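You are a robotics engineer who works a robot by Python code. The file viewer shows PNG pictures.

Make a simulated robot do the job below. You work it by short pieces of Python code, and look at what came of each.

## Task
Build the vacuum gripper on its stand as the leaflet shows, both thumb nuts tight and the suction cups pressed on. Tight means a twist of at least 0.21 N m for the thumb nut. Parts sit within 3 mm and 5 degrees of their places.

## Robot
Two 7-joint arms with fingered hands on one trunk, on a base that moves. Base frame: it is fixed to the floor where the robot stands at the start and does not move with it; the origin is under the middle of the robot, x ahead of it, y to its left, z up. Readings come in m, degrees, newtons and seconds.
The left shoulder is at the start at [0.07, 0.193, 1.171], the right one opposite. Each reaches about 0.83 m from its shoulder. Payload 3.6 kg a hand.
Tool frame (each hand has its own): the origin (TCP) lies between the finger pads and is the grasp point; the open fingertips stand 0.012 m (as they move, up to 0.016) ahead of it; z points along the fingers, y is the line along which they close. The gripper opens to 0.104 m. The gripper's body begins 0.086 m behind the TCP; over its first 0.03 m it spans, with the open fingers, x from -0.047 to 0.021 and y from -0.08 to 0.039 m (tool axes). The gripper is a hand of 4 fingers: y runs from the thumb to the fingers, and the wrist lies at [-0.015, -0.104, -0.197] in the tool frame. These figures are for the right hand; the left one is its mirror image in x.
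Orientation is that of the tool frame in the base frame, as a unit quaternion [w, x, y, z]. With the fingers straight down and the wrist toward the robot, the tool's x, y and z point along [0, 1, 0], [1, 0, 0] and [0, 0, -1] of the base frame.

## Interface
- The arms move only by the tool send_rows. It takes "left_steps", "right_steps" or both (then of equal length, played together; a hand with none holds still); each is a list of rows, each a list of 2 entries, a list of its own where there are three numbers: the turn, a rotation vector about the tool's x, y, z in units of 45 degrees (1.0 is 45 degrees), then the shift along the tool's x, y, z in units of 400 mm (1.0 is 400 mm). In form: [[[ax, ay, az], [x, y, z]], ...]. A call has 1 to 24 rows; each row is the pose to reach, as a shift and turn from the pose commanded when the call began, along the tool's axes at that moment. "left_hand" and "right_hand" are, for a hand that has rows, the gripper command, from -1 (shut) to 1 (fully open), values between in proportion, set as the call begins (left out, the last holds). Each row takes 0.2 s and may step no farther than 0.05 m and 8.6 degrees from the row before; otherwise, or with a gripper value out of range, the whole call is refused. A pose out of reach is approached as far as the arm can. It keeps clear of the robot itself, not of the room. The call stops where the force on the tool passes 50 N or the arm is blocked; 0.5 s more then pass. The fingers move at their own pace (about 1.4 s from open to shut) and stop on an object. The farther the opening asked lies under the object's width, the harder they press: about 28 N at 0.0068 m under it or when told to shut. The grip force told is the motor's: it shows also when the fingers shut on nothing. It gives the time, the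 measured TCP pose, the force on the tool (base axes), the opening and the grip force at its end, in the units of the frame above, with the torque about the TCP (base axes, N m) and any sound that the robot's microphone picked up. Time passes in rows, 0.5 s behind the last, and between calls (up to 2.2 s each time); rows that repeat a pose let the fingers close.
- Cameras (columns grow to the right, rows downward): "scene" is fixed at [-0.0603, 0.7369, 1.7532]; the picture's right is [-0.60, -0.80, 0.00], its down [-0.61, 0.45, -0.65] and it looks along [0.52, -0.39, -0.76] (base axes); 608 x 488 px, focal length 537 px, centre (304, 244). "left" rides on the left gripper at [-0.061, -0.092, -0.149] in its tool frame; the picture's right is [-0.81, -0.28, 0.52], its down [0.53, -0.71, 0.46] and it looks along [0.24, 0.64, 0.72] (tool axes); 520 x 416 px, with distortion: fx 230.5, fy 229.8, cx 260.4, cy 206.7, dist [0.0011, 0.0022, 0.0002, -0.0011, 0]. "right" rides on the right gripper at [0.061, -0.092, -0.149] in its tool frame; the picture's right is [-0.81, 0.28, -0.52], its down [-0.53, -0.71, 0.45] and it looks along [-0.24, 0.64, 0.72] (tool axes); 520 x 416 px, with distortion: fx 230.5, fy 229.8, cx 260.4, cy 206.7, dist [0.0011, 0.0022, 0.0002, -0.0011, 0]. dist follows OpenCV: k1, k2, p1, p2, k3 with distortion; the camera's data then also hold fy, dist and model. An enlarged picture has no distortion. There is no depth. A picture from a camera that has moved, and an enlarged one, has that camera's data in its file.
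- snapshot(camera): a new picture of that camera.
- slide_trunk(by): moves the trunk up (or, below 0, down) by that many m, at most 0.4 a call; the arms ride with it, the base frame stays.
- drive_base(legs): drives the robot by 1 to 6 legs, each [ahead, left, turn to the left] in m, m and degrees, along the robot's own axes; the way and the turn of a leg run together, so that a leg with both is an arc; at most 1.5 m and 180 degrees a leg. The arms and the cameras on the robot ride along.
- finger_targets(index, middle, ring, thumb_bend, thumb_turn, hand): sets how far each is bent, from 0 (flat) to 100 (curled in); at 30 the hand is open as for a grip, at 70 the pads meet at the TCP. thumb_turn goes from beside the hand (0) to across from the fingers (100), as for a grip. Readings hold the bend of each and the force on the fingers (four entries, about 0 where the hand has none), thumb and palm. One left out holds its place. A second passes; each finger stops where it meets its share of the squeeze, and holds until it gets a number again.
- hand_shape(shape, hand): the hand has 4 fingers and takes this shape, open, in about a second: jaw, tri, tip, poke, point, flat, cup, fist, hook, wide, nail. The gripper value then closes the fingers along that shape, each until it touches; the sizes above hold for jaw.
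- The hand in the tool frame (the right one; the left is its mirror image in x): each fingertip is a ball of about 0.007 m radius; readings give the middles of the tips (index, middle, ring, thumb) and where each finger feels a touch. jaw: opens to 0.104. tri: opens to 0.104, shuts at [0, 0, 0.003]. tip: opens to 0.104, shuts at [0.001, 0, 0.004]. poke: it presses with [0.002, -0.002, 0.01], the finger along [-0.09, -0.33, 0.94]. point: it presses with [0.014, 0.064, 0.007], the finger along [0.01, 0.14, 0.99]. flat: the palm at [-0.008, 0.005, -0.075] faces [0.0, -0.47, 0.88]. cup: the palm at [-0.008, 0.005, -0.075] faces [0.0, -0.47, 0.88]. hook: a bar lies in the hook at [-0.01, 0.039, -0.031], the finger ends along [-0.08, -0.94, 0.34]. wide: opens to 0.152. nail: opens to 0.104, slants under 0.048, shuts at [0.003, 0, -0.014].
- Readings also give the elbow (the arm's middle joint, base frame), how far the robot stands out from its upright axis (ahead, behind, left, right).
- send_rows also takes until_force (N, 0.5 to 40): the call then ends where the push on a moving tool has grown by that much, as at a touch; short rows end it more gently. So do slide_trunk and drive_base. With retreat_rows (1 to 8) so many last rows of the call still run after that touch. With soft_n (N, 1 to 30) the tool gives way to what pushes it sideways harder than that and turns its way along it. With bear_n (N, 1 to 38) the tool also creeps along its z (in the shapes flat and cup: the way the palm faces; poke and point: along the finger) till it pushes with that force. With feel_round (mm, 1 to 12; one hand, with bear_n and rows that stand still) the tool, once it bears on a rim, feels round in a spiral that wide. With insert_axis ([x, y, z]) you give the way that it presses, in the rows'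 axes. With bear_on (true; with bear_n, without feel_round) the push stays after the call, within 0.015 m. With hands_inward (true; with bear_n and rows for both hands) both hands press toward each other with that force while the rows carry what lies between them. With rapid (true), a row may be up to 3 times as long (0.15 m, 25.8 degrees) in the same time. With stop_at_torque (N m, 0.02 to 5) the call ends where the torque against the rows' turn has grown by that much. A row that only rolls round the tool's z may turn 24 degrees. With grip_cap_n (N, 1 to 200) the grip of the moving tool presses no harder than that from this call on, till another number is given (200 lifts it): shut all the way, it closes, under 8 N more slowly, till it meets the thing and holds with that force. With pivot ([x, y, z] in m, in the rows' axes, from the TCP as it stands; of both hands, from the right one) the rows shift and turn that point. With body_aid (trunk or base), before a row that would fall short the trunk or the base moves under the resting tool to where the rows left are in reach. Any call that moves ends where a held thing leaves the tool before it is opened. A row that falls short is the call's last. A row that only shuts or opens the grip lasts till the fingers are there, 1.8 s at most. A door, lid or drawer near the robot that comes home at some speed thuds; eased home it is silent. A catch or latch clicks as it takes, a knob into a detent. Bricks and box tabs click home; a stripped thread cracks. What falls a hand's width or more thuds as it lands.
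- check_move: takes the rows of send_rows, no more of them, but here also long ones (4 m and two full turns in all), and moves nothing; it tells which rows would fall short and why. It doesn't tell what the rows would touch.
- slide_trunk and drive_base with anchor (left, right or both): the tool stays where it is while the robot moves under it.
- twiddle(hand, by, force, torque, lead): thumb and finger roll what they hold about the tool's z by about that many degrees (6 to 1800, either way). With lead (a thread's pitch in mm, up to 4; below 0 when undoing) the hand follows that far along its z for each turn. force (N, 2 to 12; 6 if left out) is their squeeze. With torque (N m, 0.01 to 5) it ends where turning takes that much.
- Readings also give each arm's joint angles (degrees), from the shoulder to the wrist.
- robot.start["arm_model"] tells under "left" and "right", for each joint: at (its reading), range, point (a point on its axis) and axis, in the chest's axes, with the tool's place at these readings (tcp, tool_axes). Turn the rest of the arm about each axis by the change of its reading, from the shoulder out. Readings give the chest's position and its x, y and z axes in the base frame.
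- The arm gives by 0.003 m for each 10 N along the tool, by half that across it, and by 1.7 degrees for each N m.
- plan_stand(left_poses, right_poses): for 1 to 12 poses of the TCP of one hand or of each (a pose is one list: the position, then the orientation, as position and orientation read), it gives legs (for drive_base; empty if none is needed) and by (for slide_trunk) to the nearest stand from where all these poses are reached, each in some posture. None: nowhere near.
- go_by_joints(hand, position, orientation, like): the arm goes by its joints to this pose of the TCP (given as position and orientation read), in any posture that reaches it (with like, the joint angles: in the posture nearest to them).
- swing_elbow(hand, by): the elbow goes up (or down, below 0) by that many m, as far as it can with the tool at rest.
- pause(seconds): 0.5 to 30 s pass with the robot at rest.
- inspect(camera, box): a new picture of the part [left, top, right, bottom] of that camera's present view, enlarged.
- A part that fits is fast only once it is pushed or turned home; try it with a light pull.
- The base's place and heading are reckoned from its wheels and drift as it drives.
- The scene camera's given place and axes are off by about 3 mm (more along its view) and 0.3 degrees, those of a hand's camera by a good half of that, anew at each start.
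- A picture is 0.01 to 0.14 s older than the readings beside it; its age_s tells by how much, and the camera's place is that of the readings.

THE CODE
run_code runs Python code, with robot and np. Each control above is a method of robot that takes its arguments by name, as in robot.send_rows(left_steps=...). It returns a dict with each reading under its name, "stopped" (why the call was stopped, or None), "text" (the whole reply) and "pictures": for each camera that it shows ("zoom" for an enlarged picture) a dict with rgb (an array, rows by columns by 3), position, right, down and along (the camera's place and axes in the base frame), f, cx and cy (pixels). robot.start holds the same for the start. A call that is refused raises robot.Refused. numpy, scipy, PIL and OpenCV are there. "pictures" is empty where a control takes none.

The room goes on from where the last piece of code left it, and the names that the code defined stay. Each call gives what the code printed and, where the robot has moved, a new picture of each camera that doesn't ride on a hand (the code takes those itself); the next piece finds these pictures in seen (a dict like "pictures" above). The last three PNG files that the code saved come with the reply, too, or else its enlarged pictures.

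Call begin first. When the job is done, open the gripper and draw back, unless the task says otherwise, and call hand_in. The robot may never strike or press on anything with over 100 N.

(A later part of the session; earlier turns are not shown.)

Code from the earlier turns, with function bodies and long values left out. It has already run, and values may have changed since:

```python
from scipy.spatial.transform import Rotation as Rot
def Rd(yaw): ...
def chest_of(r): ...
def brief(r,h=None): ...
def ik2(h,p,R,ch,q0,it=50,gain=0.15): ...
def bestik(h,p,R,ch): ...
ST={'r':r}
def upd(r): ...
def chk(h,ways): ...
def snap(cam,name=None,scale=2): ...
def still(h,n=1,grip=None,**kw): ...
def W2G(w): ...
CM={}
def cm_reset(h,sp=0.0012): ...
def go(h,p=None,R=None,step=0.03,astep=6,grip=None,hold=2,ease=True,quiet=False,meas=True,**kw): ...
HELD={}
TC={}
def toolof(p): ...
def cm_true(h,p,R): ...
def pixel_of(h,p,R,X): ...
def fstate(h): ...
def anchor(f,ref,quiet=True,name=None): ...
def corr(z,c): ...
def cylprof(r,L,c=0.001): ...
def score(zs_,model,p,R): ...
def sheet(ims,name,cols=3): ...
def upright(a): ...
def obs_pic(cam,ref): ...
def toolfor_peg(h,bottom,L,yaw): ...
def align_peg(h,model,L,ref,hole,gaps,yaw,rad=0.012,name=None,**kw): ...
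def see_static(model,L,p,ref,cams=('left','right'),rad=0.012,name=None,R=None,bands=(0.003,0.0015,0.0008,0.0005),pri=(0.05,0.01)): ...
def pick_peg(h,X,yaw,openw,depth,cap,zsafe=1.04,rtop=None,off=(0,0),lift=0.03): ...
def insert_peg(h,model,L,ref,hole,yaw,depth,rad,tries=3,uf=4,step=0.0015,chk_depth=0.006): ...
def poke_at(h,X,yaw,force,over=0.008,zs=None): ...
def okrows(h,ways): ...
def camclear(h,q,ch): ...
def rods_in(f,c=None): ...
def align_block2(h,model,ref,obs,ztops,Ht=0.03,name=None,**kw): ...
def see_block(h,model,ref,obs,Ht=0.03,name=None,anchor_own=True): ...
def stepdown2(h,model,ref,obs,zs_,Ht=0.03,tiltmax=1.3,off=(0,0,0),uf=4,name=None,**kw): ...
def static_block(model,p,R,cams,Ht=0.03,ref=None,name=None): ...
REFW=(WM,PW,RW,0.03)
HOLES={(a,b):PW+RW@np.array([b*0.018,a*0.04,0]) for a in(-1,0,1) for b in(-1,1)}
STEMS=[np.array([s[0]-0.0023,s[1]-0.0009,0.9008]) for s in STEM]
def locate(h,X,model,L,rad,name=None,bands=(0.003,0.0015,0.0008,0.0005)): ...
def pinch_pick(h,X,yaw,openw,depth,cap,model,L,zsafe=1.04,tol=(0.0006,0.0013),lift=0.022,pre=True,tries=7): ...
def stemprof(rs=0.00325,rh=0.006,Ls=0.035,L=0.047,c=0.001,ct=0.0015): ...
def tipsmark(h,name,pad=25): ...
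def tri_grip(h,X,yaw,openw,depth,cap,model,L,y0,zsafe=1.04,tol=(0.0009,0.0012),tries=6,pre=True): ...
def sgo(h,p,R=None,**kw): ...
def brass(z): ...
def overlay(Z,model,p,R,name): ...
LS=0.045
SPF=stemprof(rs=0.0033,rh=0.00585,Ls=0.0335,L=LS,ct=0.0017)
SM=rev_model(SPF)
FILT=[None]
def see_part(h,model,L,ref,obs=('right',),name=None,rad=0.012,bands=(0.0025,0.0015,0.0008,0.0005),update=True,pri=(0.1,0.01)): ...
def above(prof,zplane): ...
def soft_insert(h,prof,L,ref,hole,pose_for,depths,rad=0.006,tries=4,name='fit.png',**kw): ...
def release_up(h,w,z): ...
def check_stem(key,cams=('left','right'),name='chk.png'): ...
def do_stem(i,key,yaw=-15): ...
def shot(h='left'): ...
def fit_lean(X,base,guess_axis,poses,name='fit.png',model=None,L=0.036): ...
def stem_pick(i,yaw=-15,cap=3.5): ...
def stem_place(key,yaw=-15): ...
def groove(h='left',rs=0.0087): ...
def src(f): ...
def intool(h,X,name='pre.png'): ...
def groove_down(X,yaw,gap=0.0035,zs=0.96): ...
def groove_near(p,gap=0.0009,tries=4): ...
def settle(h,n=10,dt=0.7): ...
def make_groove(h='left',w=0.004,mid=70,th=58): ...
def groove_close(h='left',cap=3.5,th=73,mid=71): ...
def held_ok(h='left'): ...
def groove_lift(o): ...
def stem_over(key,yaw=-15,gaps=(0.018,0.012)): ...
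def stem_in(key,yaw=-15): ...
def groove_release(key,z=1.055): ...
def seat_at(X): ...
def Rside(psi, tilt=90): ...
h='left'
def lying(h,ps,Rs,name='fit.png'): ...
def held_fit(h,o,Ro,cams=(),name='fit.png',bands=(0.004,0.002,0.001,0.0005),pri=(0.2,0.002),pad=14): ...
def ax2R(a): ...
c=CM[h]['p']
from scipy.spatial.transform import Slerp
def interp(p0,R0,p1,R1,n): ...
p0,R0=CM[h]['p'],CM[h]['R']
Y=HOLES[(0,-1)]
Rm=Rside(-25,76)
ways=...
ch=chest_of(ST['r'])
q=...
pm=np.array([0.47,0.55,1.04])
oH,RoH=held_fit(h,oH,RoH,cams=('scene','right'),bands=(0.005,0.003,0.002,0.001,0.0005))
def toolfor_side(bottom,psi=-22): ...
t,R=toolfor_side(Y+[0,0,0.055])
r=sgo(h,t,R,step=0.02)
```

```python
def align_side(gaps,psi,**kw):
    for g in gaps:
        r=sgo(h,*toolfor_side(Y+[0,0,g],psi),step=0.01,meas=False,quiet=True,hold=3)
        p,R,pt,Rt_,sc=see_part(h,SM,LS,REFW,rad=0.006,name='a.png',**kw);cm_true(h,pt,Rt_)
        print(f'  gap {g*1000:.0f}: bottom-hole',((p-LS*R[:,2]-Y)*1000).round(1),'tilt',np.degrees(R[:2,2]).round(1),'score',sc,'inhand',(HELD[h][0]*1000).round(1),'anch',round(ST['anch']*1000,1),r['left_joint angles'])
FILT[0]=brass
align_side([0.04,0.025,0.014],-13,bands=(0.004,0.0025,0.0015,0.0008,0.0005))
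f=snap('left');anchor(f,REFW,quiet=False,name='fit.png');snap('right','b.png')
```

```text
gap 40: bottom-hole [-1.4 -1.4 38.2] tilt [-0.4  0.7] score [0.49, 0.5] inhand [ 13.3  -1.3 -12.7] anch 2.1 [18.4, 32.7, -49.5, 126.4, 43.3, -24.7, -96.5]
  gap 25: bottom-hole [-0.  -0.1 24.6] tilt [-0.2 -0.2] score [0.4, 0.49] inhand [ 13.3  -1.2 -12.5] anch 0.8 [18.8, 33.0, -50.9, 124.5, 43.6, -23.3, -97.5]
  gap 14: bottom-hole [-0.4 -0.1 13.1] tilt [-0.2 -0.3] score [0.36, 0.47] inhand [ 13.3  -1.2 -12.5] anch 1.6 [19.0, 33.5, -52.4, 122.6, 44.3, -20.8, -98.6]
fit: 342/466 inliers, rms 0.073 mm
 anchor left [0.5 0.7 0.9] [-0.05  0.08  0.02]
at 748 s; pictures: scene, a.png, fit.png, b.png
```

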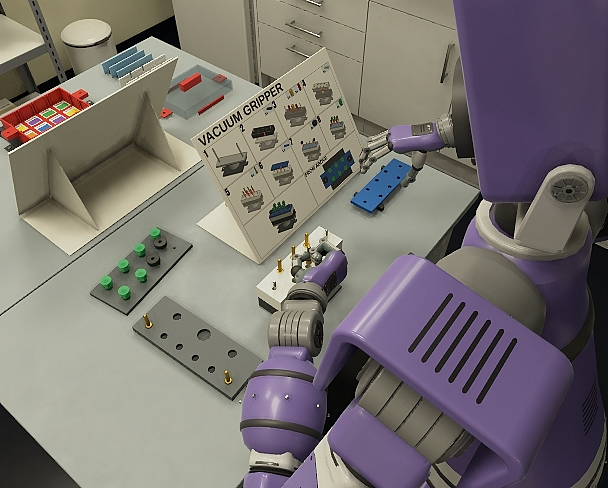

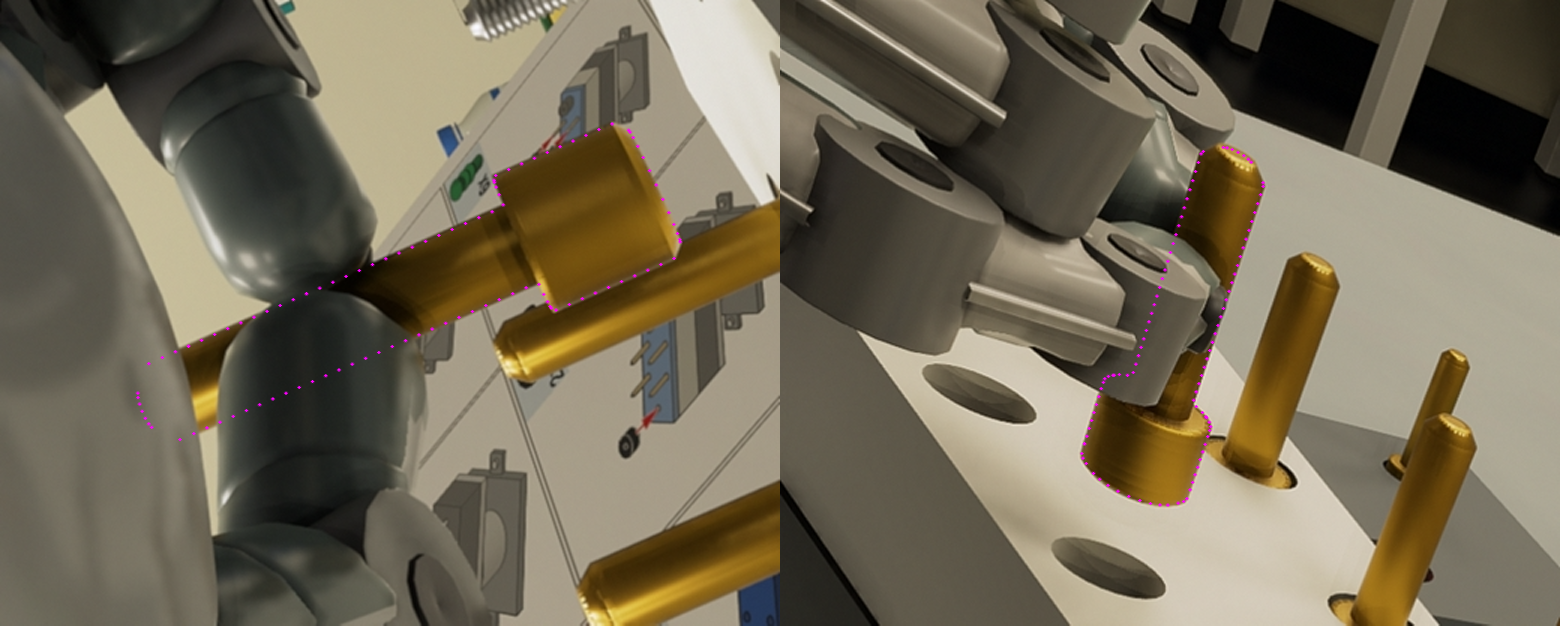

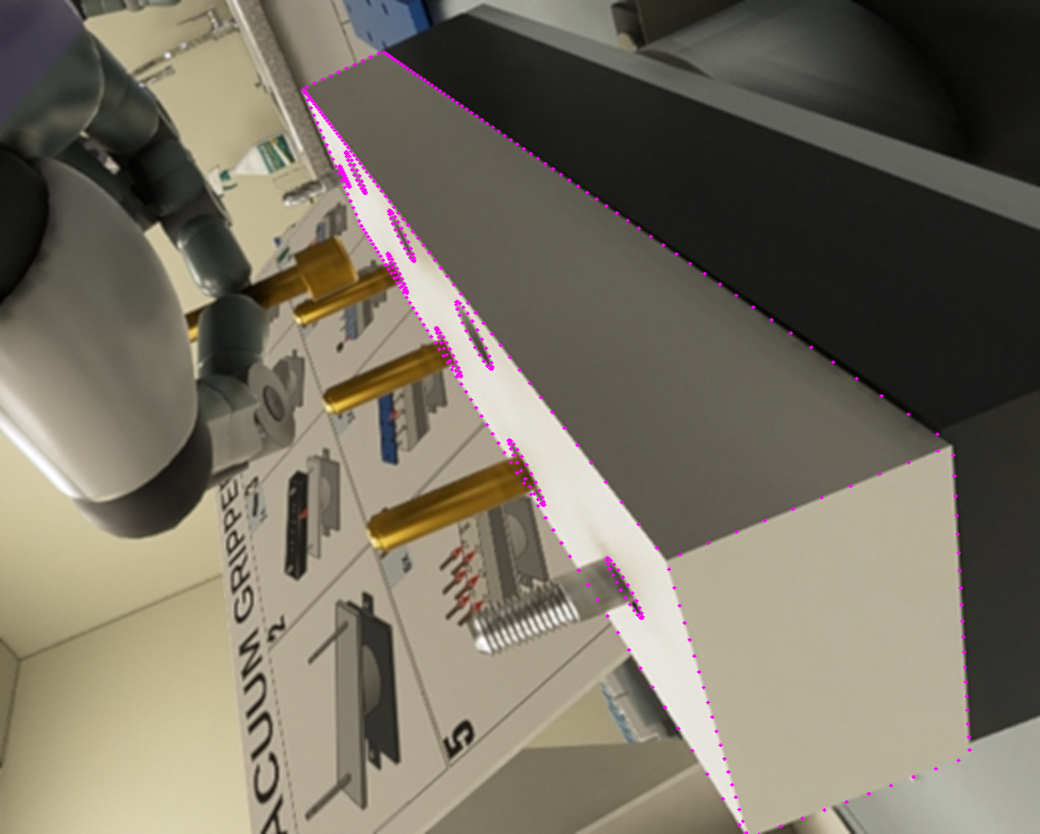

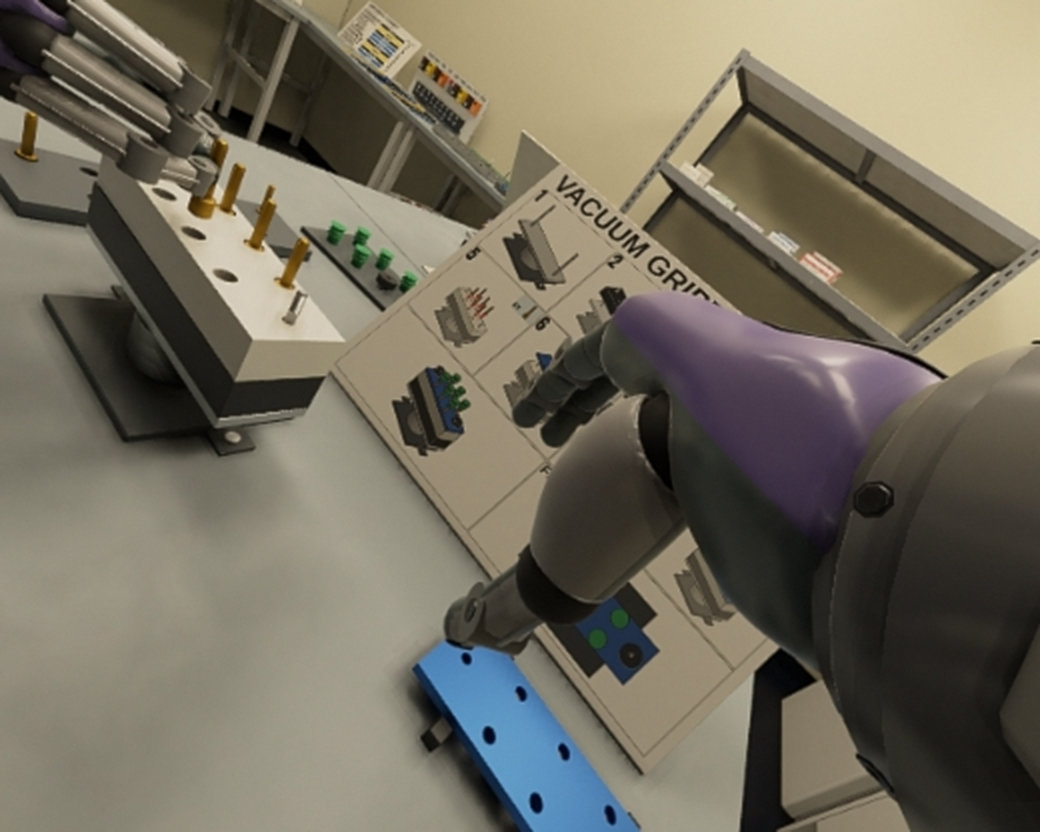

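```python
align_side([0.008,0.004,0.006,0.003],-13)
ok=soft_insert(h,SPF,LS,REFW,Y,lambda b:toolfor_side(b,-13),[0.002,0.005,0.008]);print(ok);fstate(h)
```

```text
gap 8: bottom-hole [-1.3  0.3  6.9] tilt [0.  0.2] score [0.36, 0.5] inhand [ 13.2  -1.2 -12.6] anch 1.1 [19.3, 34.0, -53.3, 121.7, 45.2, -19.1, -99.1]
  gap 4: bottom-hole [-1.3  0.3  3.8] tilt [0.1 0.2] score [0.36, 0.47] inhand [ 13.2  -1.2 -12.5] anch 1.4 [19.4, 34.2, -53.8, 121.2, 45.4, -18.5, -99.4]
  gap 6: bottom-hole [-1.4  0.3  6. ] tilt [0.1 0.3] score [0.4, 0.4] inhand [ 13.3  -1.2 -12.6] anch 1.4 [19.4, 34.1, -53.5, 121.5, 45.2, -18.8, -99.1]
  gap 3: bottom-hole [0.1 0.5 2.8] tilt [0.1 0.2] score [0.38, 0.47] inhand [ 13.2  -1.2 -12.6] anch 1.9 [19.8, 34.2, -54.1, 120.8, 45.6, -18.1, -99.4]
  depth 2.0: bottom [ 0.2 -1.5 -0.6] tilt [-8.8  5. ] slip [-1.1 -1.5 -2.4] [0.39, 0.09]
   realign [-2.2  2.6  5.2] [ 5.5 -5.8] [0.36, 0.44]
   realign [-0.6 -0.2  2.3] [0.1 0.2] [0.43, 0.45]
  depth 2.0: bottom [-0.4 -0.3 -2.3] tilt [-0.4  0.1] slip [-0.2  0.  -0. ] [0.41, 0.44]
  depth 5.0: bottom [-0.5 -0.  -4.7] tilt [-0.1 -0.1] slip [-0.   0.1  0. ] [0.41, 0.43]
  depth 8.0: bottom [-0.2  0.5 -8.5] tilt [ 0.2 -0.1] slip [-0.1 -0.2 -0.2] [0.41, 0.43]
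True
  w 0.0023 gf 5.0 [3.9, 0.1, 0.0, 0.0, 3.8, 0.0] [[-0.0038, 0.0054, -0.0139], [0.0091, -0.0031, -0.0567], [0.025, -0.0054, -0.0639], [-0.0029, -0.0093, -0.0149]] F [0.25, -0.39, -0.08] []
at 760 s; pictures: scene, a.png, fit.png
```

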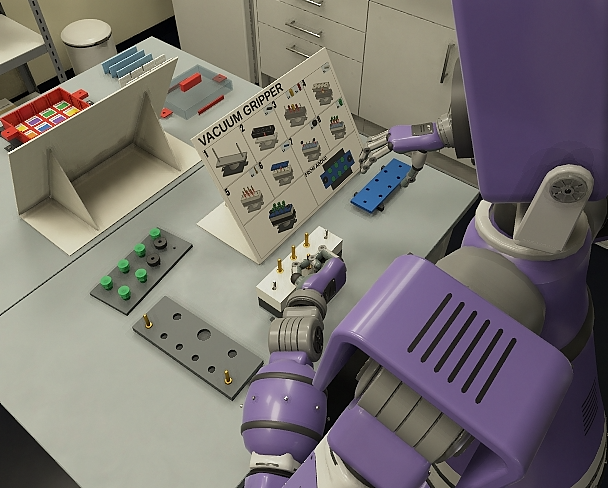

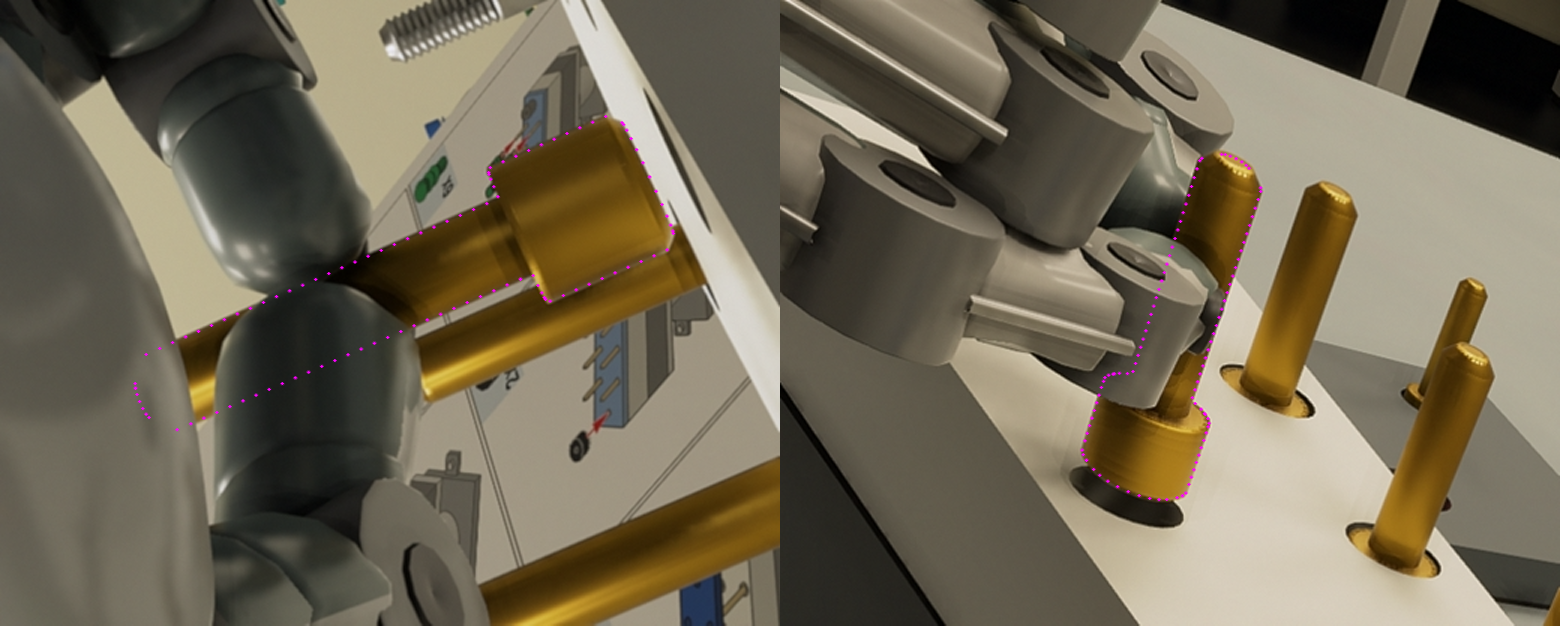

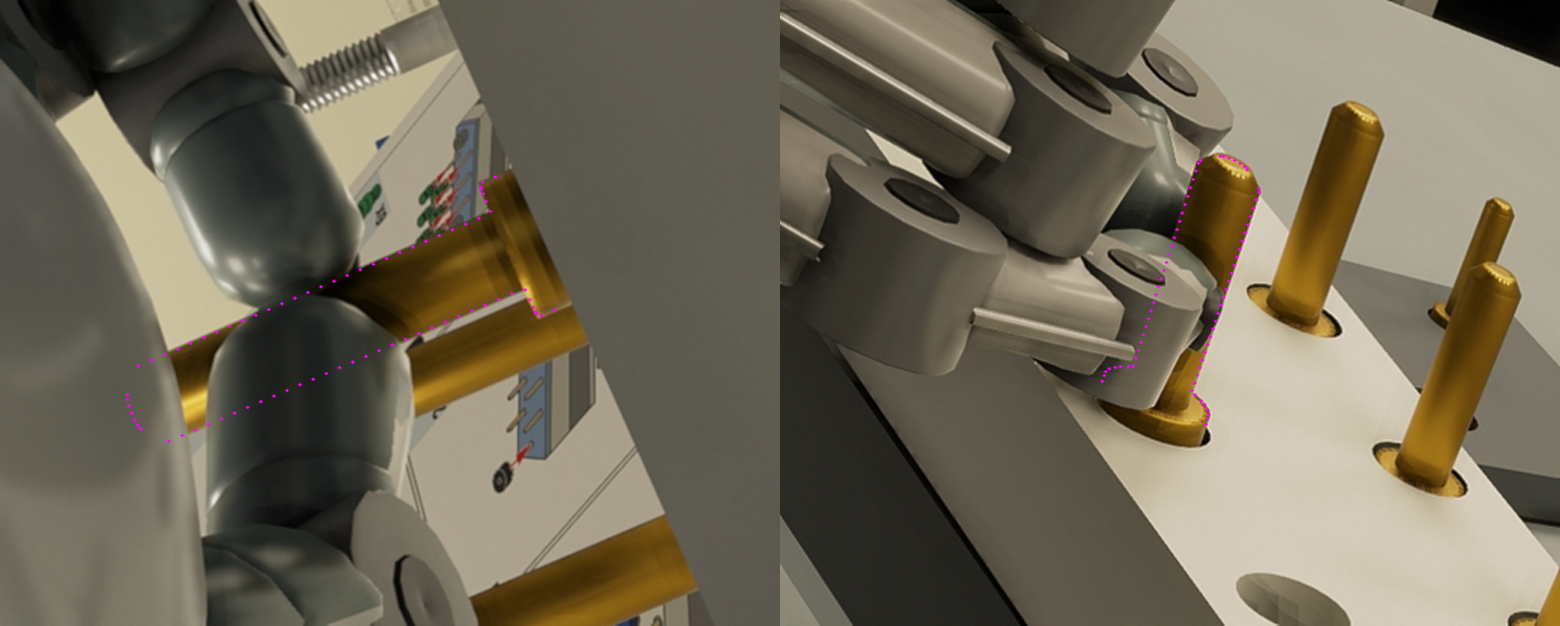

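```python
still(h,3,W2G(0.018));settle(h);fstate(h)
c=CM[h]['p'];back=-np.array([np.cos(np.radians(-13)),np.sin(np.radians(-13)),0])
go(h,c+back*0.012+[0,0,0.008],None,step=0.004,quiet=True,until_force=3)
r=go(h,c+back*0.016+[0,0,0.08],None,step=0.015)
check_stem((0,-1));
for k in [(1,1),(0,1),(-1,1)]: check_stem(k,name=None)
```

```text
w 0.0179 gf 0.0 [0.0, 0.0, 0.0, 0.0, 0.1, 0.0] [[-0.0033, 0.0164, -0.0138], [0.0091, -0.0046, -0.047], [0.0251, -0.007, -0.0563], [-0.0017, -0.0165, -0.0152]] F [0.04, 0.37, -0.17] []
left [0.4224 0.3513 1.0595] d=[1.3 0.7 0.4] 0.5deg F=[-0.33, 0.04, 0.18] M=[0.02, -0.05, 0.03] w=0.0179 gf=0.0 q=[16, 31, -44, 134, 39, -34, -90]
 stem (0, -1) top-hole [ 0.2  0.5 33.4] tilt [0.2 0.1] [0.8, 0.78]
 stem (1, 1) top-hole [-0.1  0.4 33.3] tilt [0.1 0.1] [0.73, 0.87]
 stem (0, 1) top-hole [ 0.2 -0.  33.3] tilt [0.1 0.1] [0.86, 0.78]
 stem (-1, 1) top-hole [ 0.3 -0.  33.3] tilt [0.2 0.2] [0.65, 0.8]
at 766 s; pictures: scene, chk.png
```

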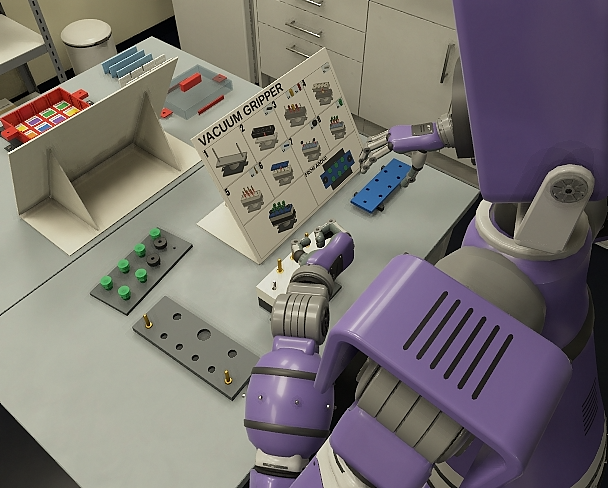

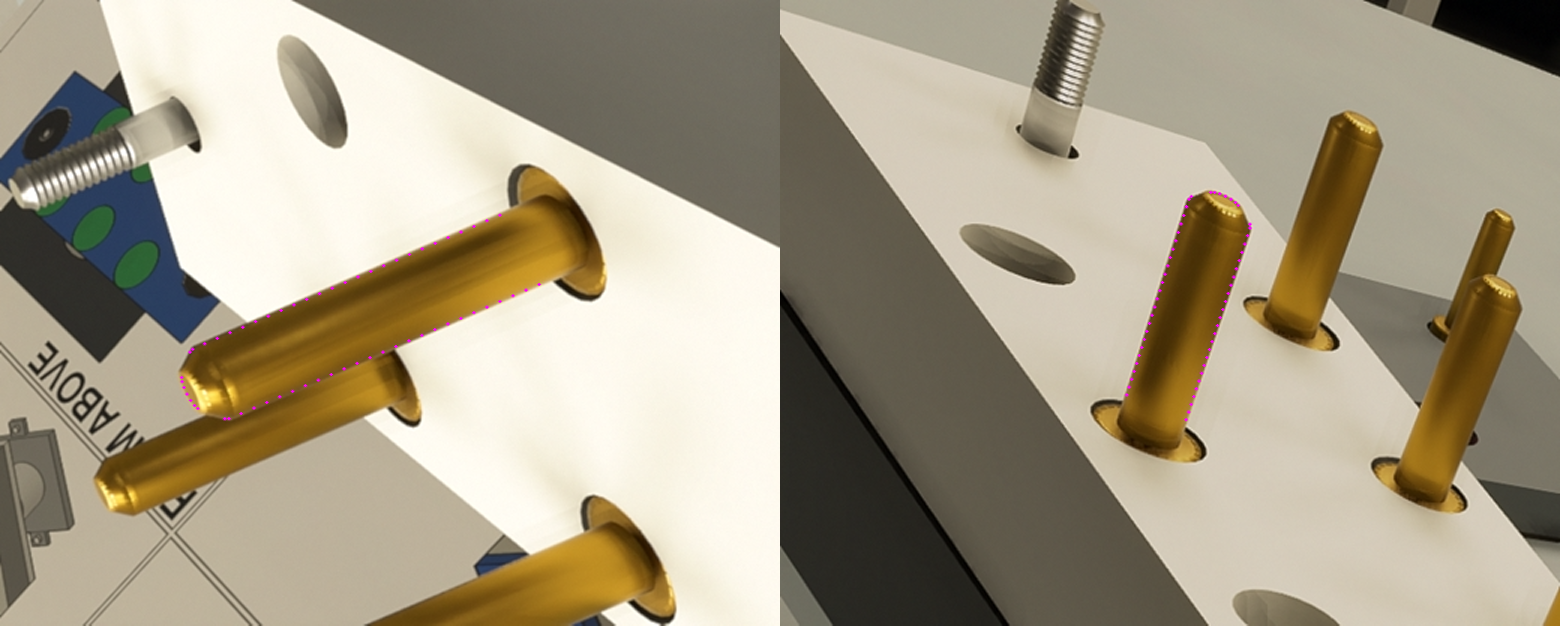

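```python
c=CM[h]['p'];go(h,c+[0.005,0.03,0.02],None,quiet=True)
ways=interp(CM[h]['p'],CM[h]['R'],(0.45,0.56,1.04),Rd(-15),4);print(chk(h,ways))
for p_,R_ in ways:
    r=sgo(h,p_,R_,step=0.03,astep=6)
    if r['stopped']: break
make_groove()
ch=chest_of(ST['r'])
for k in [(1,-1),(-1,-1)]:
    for y_ in (-15,-30):
        b=bestik(h,HOLES[k]+[0,0,0.03],Rd(y_),ch);print(k,y_,b[0].round(0),b[2].min().round(0),camclear(h,b[0],ch))
```

```text
every row is in reach
left fingertips at the last pose, as now bent (base frame): [[0.466, 0.552, 1.054], [0.449, 0.569, 1.087], [0.451, 0.585, 1.096], [0.434, 0.562, 1.055]]
left [0.4336 0.4257 1.0712] d=[1.4 0.2 1.9] 0.2deg F=[0.1, 0.08, -0.19] M=[-0.06, -0.01, 0.01] w=0.0179 gf=0.0 q=[10, 27, -27, 140, 34, -51, -64]
left [0.4363 0.4704 1.06  ] d=[-1.8  0.   0.5] 0.1deg F=[-0.25, 0.21, -0.11] M=[-0.02, 0.03, 0.01] w=0.0179 gf=0.0 q=[11, 17, -19, 141, 27, -71, -43]
left [0.4443 0.5144 1.0488] d=[ 0.2 -0.8 -1. ] 0.2deg F=[0.22, 0.44, -0.33] M=[0.01, 0.01, 0.01] w=0.0179 gf=0.2 q=[20, 13, -13, 136, 25, -90, -22]
left [0.4509 0.558  1.0401] d=[ 0.9 -2.   0.1] 0.4deg F=[-0.18, 0.75, -0.02] M=[0.03, 0.0, -0.03] w=0.0179 gf=0.1 q=[30, 12, -8, 125, 28, -105, -4]
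  w 0.0054 gf 0.1 [0.0, 0.0, 0.0, 0.0, 0.1, 0.1] [[-0.0015, 0.0092, 0.0041], [0.0083, -0.0033, -0.0468], [0.0244, -0.0064, -0.0553], [-0.0002, -0.0091, 0.0026]] F [0.35, -0.13, -0.15] []
  w 0.0194 gf 0.0 [0.1, 0.0, 0.0, 0.0, 0.0, 0.0] [[-0.0015, 0.0086, 0.0035], [0.0108, 0.0069, 0.0042], [0.0244, -0.0064, -0.0553], [0.0011, -0.0247, 0.0031]] F [0.11, -0.02, 0.29] []
(array([0.0038, 0.0017]), array([-0.1369, -0.9906])) [68.0, 70.0, 95.0, 58.0, 100.0]
(1, -1) -15 [ 66.  29. -82. 128.  28. -83.  63.] 16.0 (91, -64)
(1, -1) -30 [ 63.  32. -76. 127.  35. -74.  43.] 17.0 (91, -49)
(-1, -1) -15 [ 72.  14. -88. 117.  29. -85.  71.] 27.0 (91, -69)
(-1, -1) -30 [ 68.  17. -83. 117.  33. -76.  51.] 27.0 (91, -56)
at 786 s; pictures: scene
```

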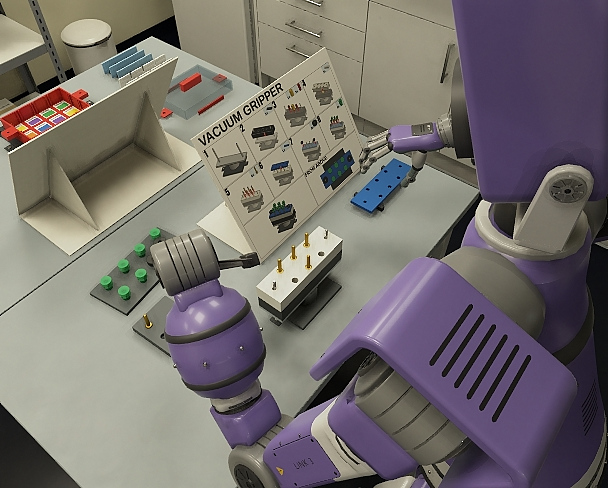

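```python
print(ST['r']['left_elbow']);r=upd(robot.swing_elbow(hand='left',by=0.2));cm_reset(h);print(r['left_elbow']);brief(r,h)
p5=groove_down(STEMS[5],-15,gap=0.004)
if p5 is not None:
    o,p5=groove_near(p5,gap=0.0024);groove_close();tipsmark('left','a.png')
```

```text
[0.1543, 0.6166, 1.0251]
[0.1496, 0.8075, 1.2289]
t=788.3 stopped=None
 left: p=[0.4508, 0.5581, 1.0398] yaw=-15.4 tilt=0.2 F=[0.2, 0.2, 0.1] M=[0.02, 0.02, 0.02] w=0.0194 gf=0.1 q=[74.8, 57.6, -74.5, 125.7, 52.7, -63.6, 40.8]
  seen [-1.7  0.3  0. ] in tool-want [-0.2 -0.7 20.7] 0.61
  down: in tool-groove [-0.7 -2.  -5.9] 0.49 [0.0, 0.0, 0.1, 0.1, 0.1, 0.0]
  w 0.0036 gf 2.7 [1.7, 2.1, 0.0, 0.0, 1.7, 0.1] [[-0.0015, 0.0086, 0.0035], [0.0104, 0.0045, 0.0036], [0.0244, -0.0064, -0.0553], [-0.0002, -0.0086, 0.0035]] F [-0.31, -0.17, 0.08] []
  touch [[0.0022, 0.0082, 0.0016], [0.0059, 0.0047, 0.0022], None, [0.0022, -0.0028, 0.0035]] [68.0, 71.0, 95.0, 69.0, 100.0]
at 798 s; pictures: scene, pre.png, a.png
```

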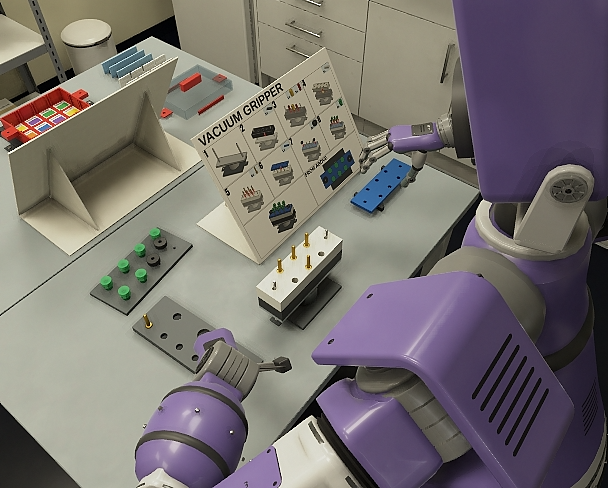

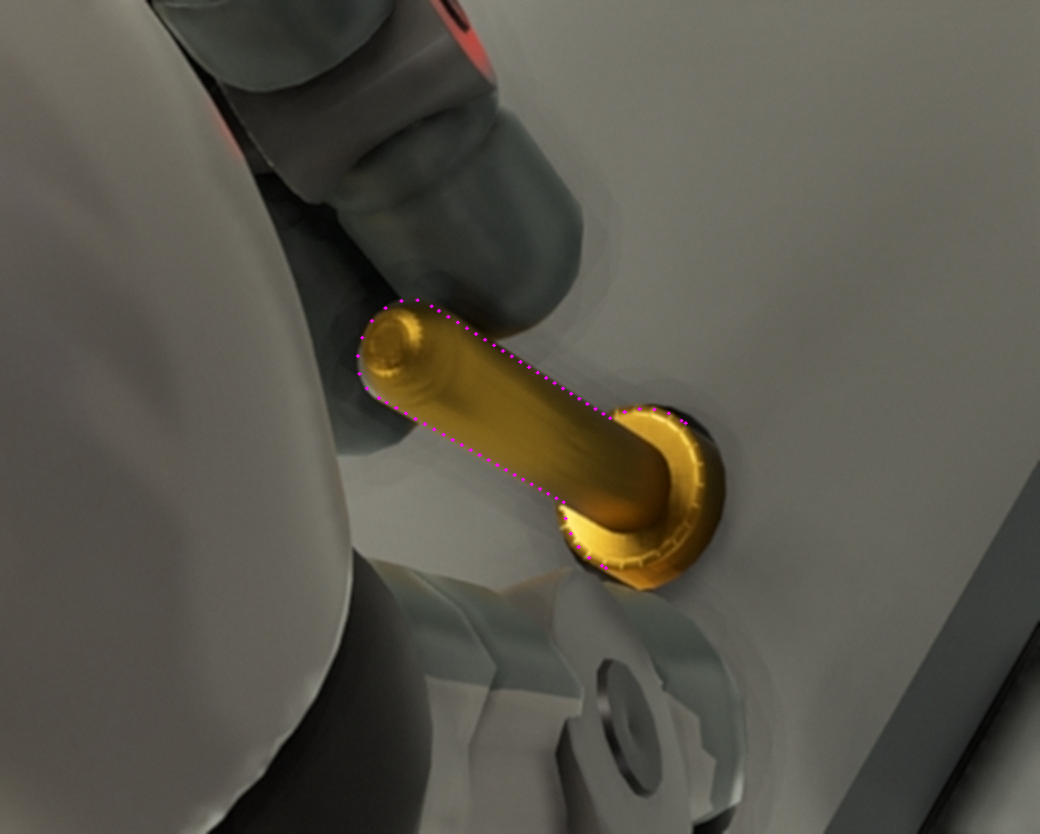

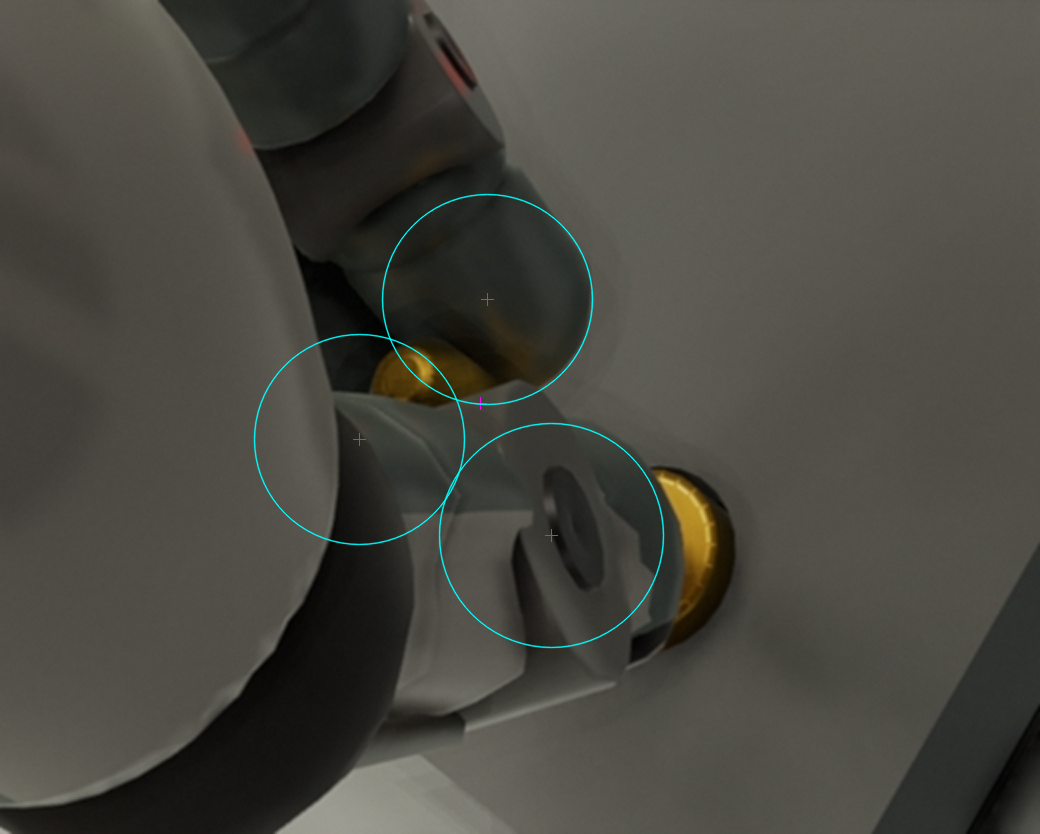

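```python
if groove_lift(o): stem_over((1,-1),yaw=-30)
brief(ST['r'],h)
```

```text
w 0.0038 gf 2.8 [1.7, 2.0, 0.0, 0.0, 1.7, 0.0] [[-0.0015, 0.0086, 0.0035], [0.0104, 0.0045, 0.0036], [0.0244, -0.0064, -0.0553], [-0.0002, -0.0086, 0.0035]] F [-0.04, 0.1, -0.18] []
  w 0.0035 gf 2.7 [1.7, 2.0, 0.0, 0.0, 1.6, 0.1] [[-0.0015, 0.0086, 0.0035], [0.0104, 0.0045, 0.0036], [0.0244, -0.0064, -0.0553], [-0.0002, -0.0086, 0.0035]] F [0.41, -0.24, -0.19] []
  gap 18: bottom-hole [-2.   1.  17.5] tilt [-0.3 -3.9] score [0.19, 0.57] inhand [ 1.8  1.4 -4.9]
  gap 12: bottom-hole [-0.8 -0.4 12.6] tilt [-0.  -0.3] score [0.21, 0.54] inhand [ 1.7  1.4 -5. ]
t=807.3 stopped=None
 left: p=[0.4148, 0.3875, 1.0103] yaw=-29.9 tilt=3.8 F=[0.0, 0.0, 0.2] M=[0.02, 0.01, 0.0] w=0.0035 gf=2.3 q=[70.5, 35.5, -81.0, 128.7, 40.5, -68.6, 49.1]
at 807 s; pictures: scene, a.png
```

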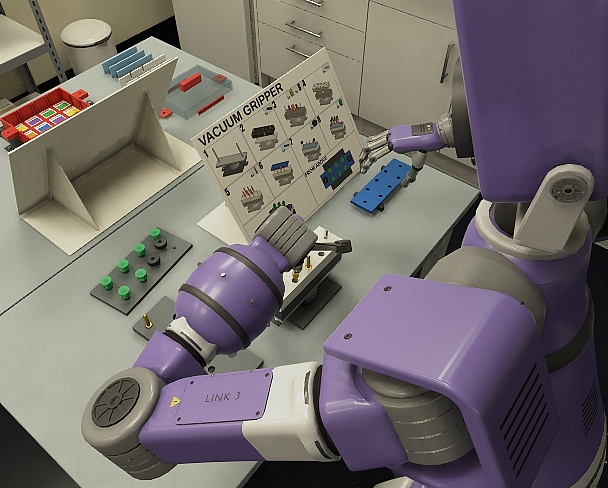

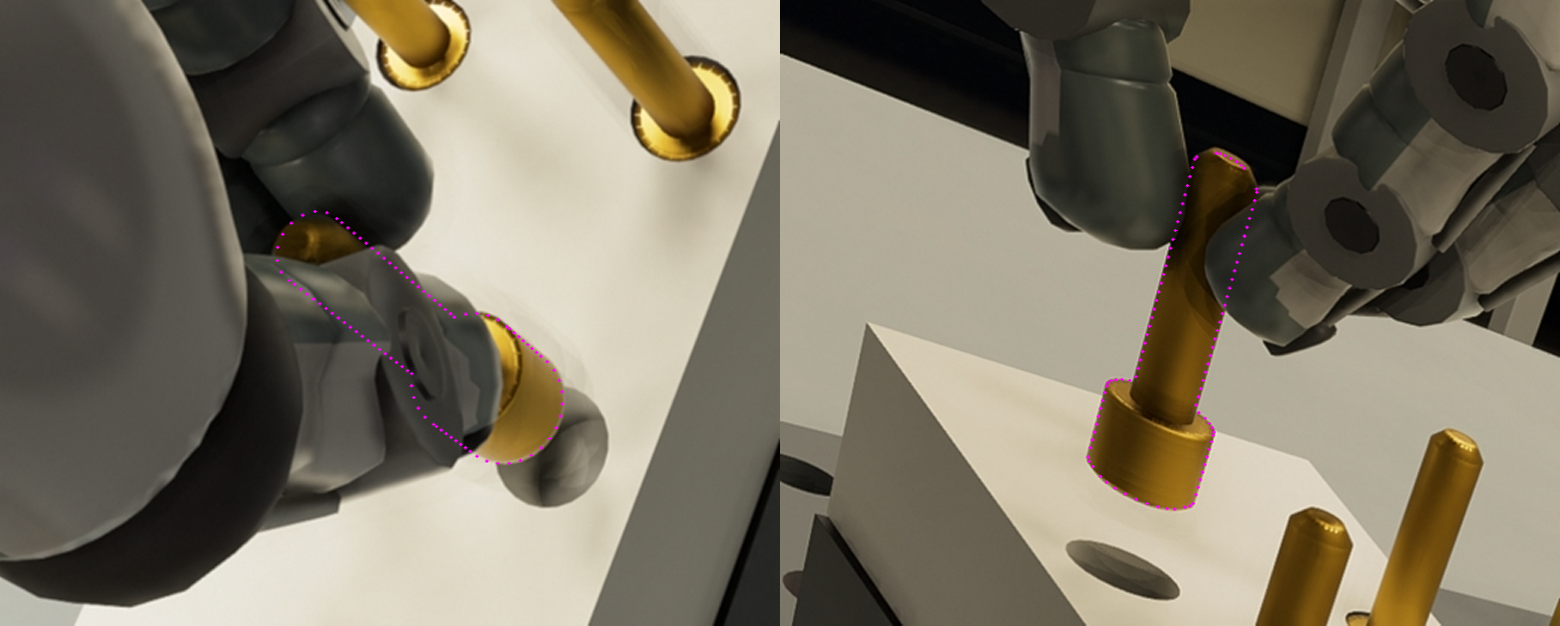

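```python
if stem_in((1,-1),yaw=-30): groove_release((1,-1))
```

```text
gap 8: bottom-hole [-1.1  1.1  8.8] tilt [0.2 0. ] score [0.17, 0.54] inhand [ 1.7  1.4 -4.9]
  gap 4: bottom-hole [-0.3  0.4  4.8] tilt [0.2 0. ] score [0.19, 0.54] inhand [ 1.8  1.4 -4.8]
  gap 6: bottom-hole [-0.6  0.3  6. ] tilt [ 0.1 -0.1] score [0.18, 0.55] inhand [ 1.7  1.4 -4.8]
  gap 3: bottom-hole [ 0.2 -0.2  3.7] tilt [0.2 0. ] score [0.18, 0.54] inhand [ 1.7  1.4 -5. ]
  depth 2.0: bottom [ 0.  -0.3 -2.3] tilt [ 0.3 -0.1] slip [ 0.  -0.   0.1] [0.15, 0.55]
  depth 5.0: bottom [-0.1 -0.  -5.2] tilt [0.  1.1] slip [ 0.5 -0.2 -0. ] [0.1, 0.56]
  depth 8.0: bottom [ 0.1 -0.3 -7.9] tilt [0.1 0.6] slip [ 0.  -0.1 -0.2] [0.05, 0.56]
  w 0.0035 gf 2.5 [1.8, 1.8, 0.0, 0.1, 1.6, 0.0] [[-0.0015, 0.0086, 0.0035], [0.0104, 0.0045, 0.0036], [0.0244, -0.0064, -0.0553], [-0.0002, -0.0086, 0.0035]] F [0.05, -0.23, -0.09] []
  w 0.0144 gf 0.1 [0.1, 0.0, 0.0, 0.1, 0.0, 0.1] [[-0.0015, 0.0086, 0.0035], [0.0117, 0.0053, 0.003], [0.0244, -0.0064, -0.0553], [0.0008, -0.0197, 0.0034]] F [-0.11, 0.0, -0.43] []
 stem (1, -1) top-hole [ 0.1 -0.1 33.3] tilt [0.1 0.1] [0.64, 0.8]
at 824 s; pictures: scene, a.png, fit.png, chk.png
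```

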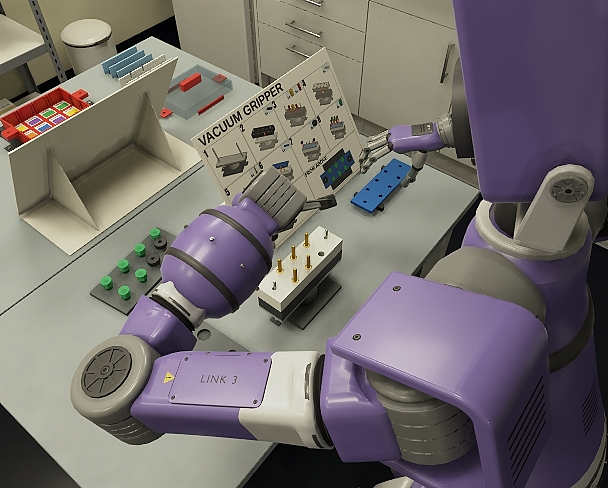

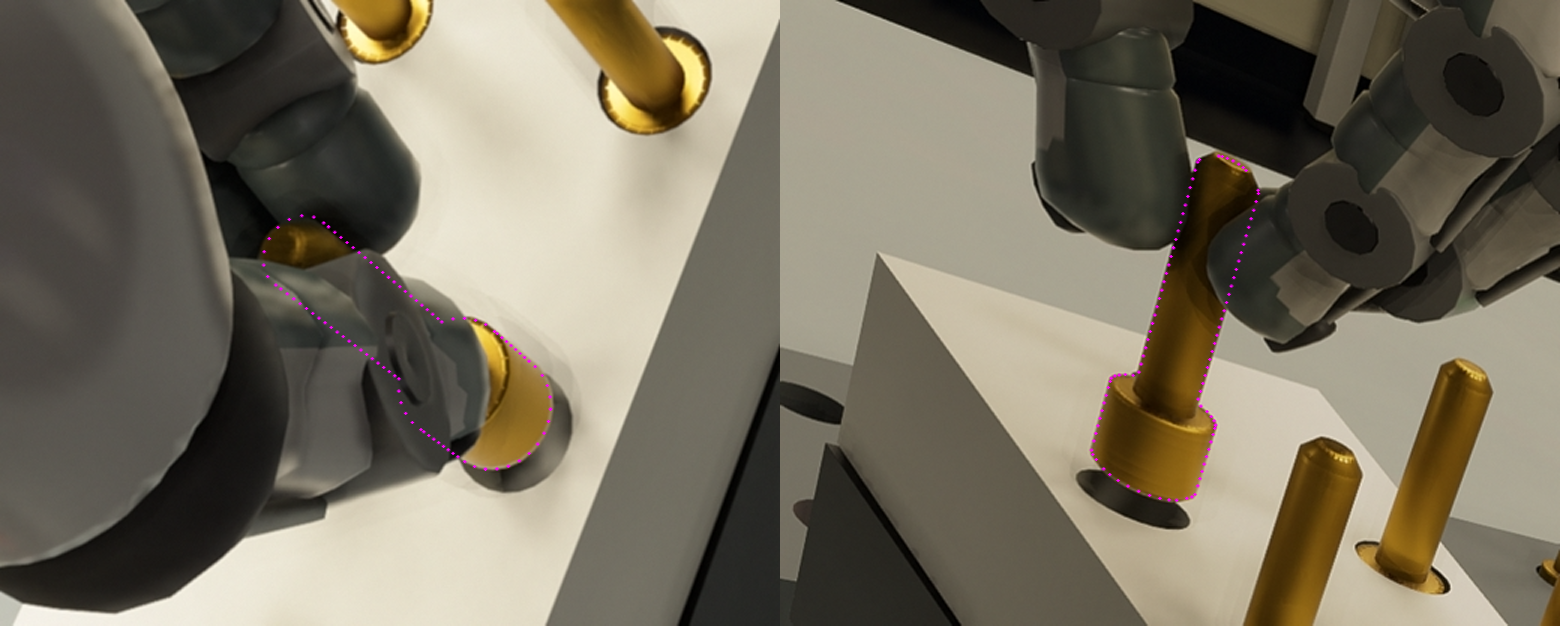

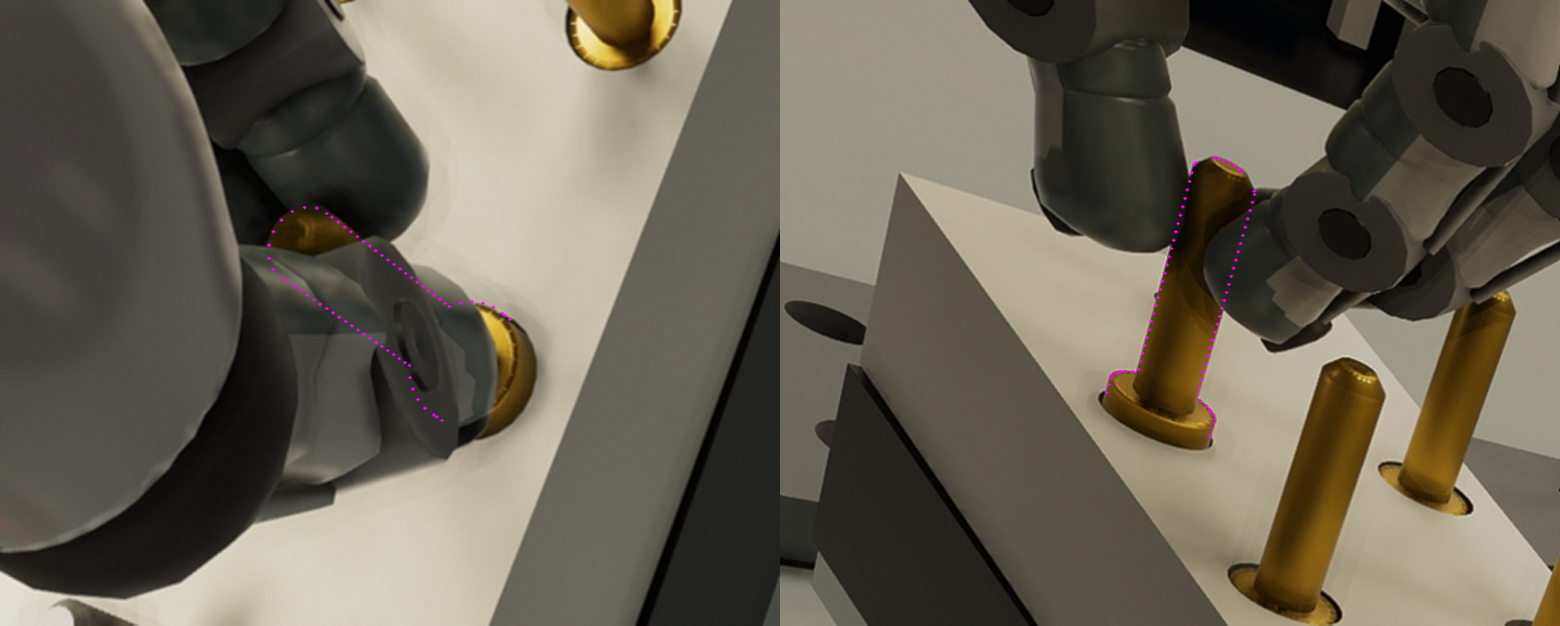

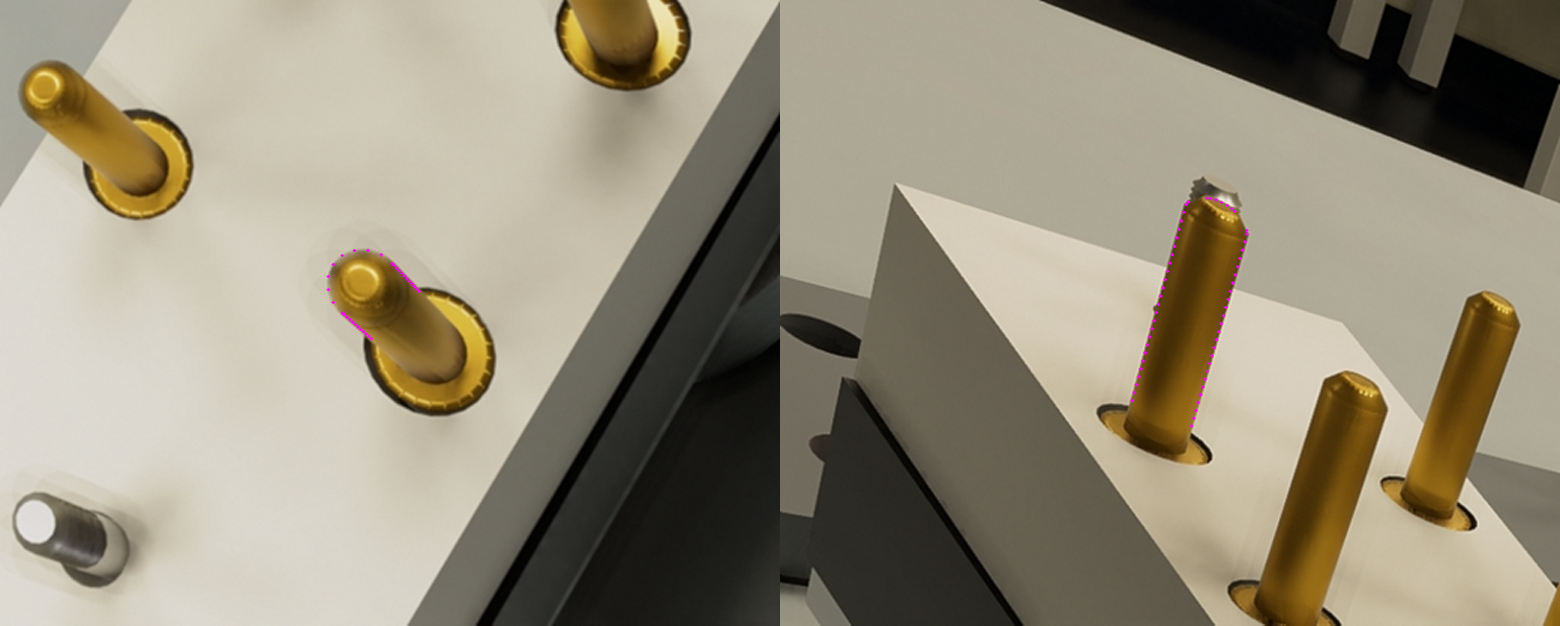

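```python
still('left',1,grip_cap_n=20);upd(robot.finger_targets(hand='left',thumb_bend=58,middle=70));settle(h);fstate(h)
sgo(h,(0.52,0.60,1.04),-15,quiet=True)
p0_=groove_down(STEMS[0],-15,gap=0.004)
if p0_ is not None:
    o,p0_=groove_near(p0_,gap=0.0024);groove_close();tipsmark('left','b.png')
    ff=ST['r']['left_finger forces']
    if min(ff[0],ff[1],ff[4])>0.4 and groove_lift(o):
        sgo(h,(0.54,0.62,1.0),None,quiet=True);sgo(h,(0.48,0.52,1.055),None,quiet=True)
        stem_over((-1,-1),yaw=-30)
```

```text
w 0.0186 gf 0.0 [0.1, 0.0, 0.1, 0.0, 0.0, 0.0] [[-0.0015, 0.0086, 0.0035], [0.0109, 0.0072, 0.0036], [0.0244, -0.0064, -0.0553], [0.0026, -0.0234, 0.0028]] F [-0.12, 0.22, -0.04] []
  seen [-0.7  0.1 -0. ] in tool-want [ 1.9 -1.3 21.6] 0.47
  down: in tool-groove [ 1.6 -4.3 -5.2] 0.43 [0.0, 0.1, 0.1, 0.0, 0.1, 0.1]
  near: in tool-groove [-0.8 -2.9 -5.5] 0.49 [0.0, 0.1, 0.1, 0.0, 0.0, 0.0]
  w 0.0033 gf 2.1 [1.1, 1.4, 0.0, 0.0, 1.6, 0.0] [[-0.0011, 0.0093, 0.0036], [0.0108, 0.0061, 0.0021], [0.0244, -0.0064, -0.0553], [-0.0003, -0.0089, 0.0022]] F [-0.27, -0.01, -0.15] []
  touch [[0.0015, 0.0063, 0.0025], [0.0055, 0.0044, 0.0024], None, [0.0014, -0.0025, 0.0035]] [67.0, 71.0, 95.0, 68.0, 100.0]
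  w 0.0033 gf 2.1 [1.1, 1.4, 0.0, 0.0, 1.6, 0.0] [[-0.0011, 0.0093, 0.0036], [0.0108, 0.0061, 0.0021], [0.0244, -0.0064, -0.0553], [-0.0003, -0.0089, 0.0022]] F [-0.03, -0.04, -0.22] []
  w 0.0032 gf 1.1 [1.1, 1.3, 0.1, 0.0, 1.5, 0.0] [[-0.0002, 0.0089, 0.0041], [0.0108, 0.0061, 0.0021], [0.0244, -0.0064, -0.0553], [-0.0003, -0.0089, 0.0022]] F [0.06, -0.1, -0.08] []
  gap 18: bottom-hole [-0.8  1.2 17.2] tilt [ 2.5 -5. ] score [0.16, 0.54] inhand [ 2.4  2.4 -4.2]
  gap 12: bottom-hole [-0.2 -1.6 12.7] tilt [-0.1 -0.2] score [0.16, 0.54] inhand [ 2.3  2.4 -4.2]
at 851 s; pictures: scene, pre.png, b.png, a.png
```

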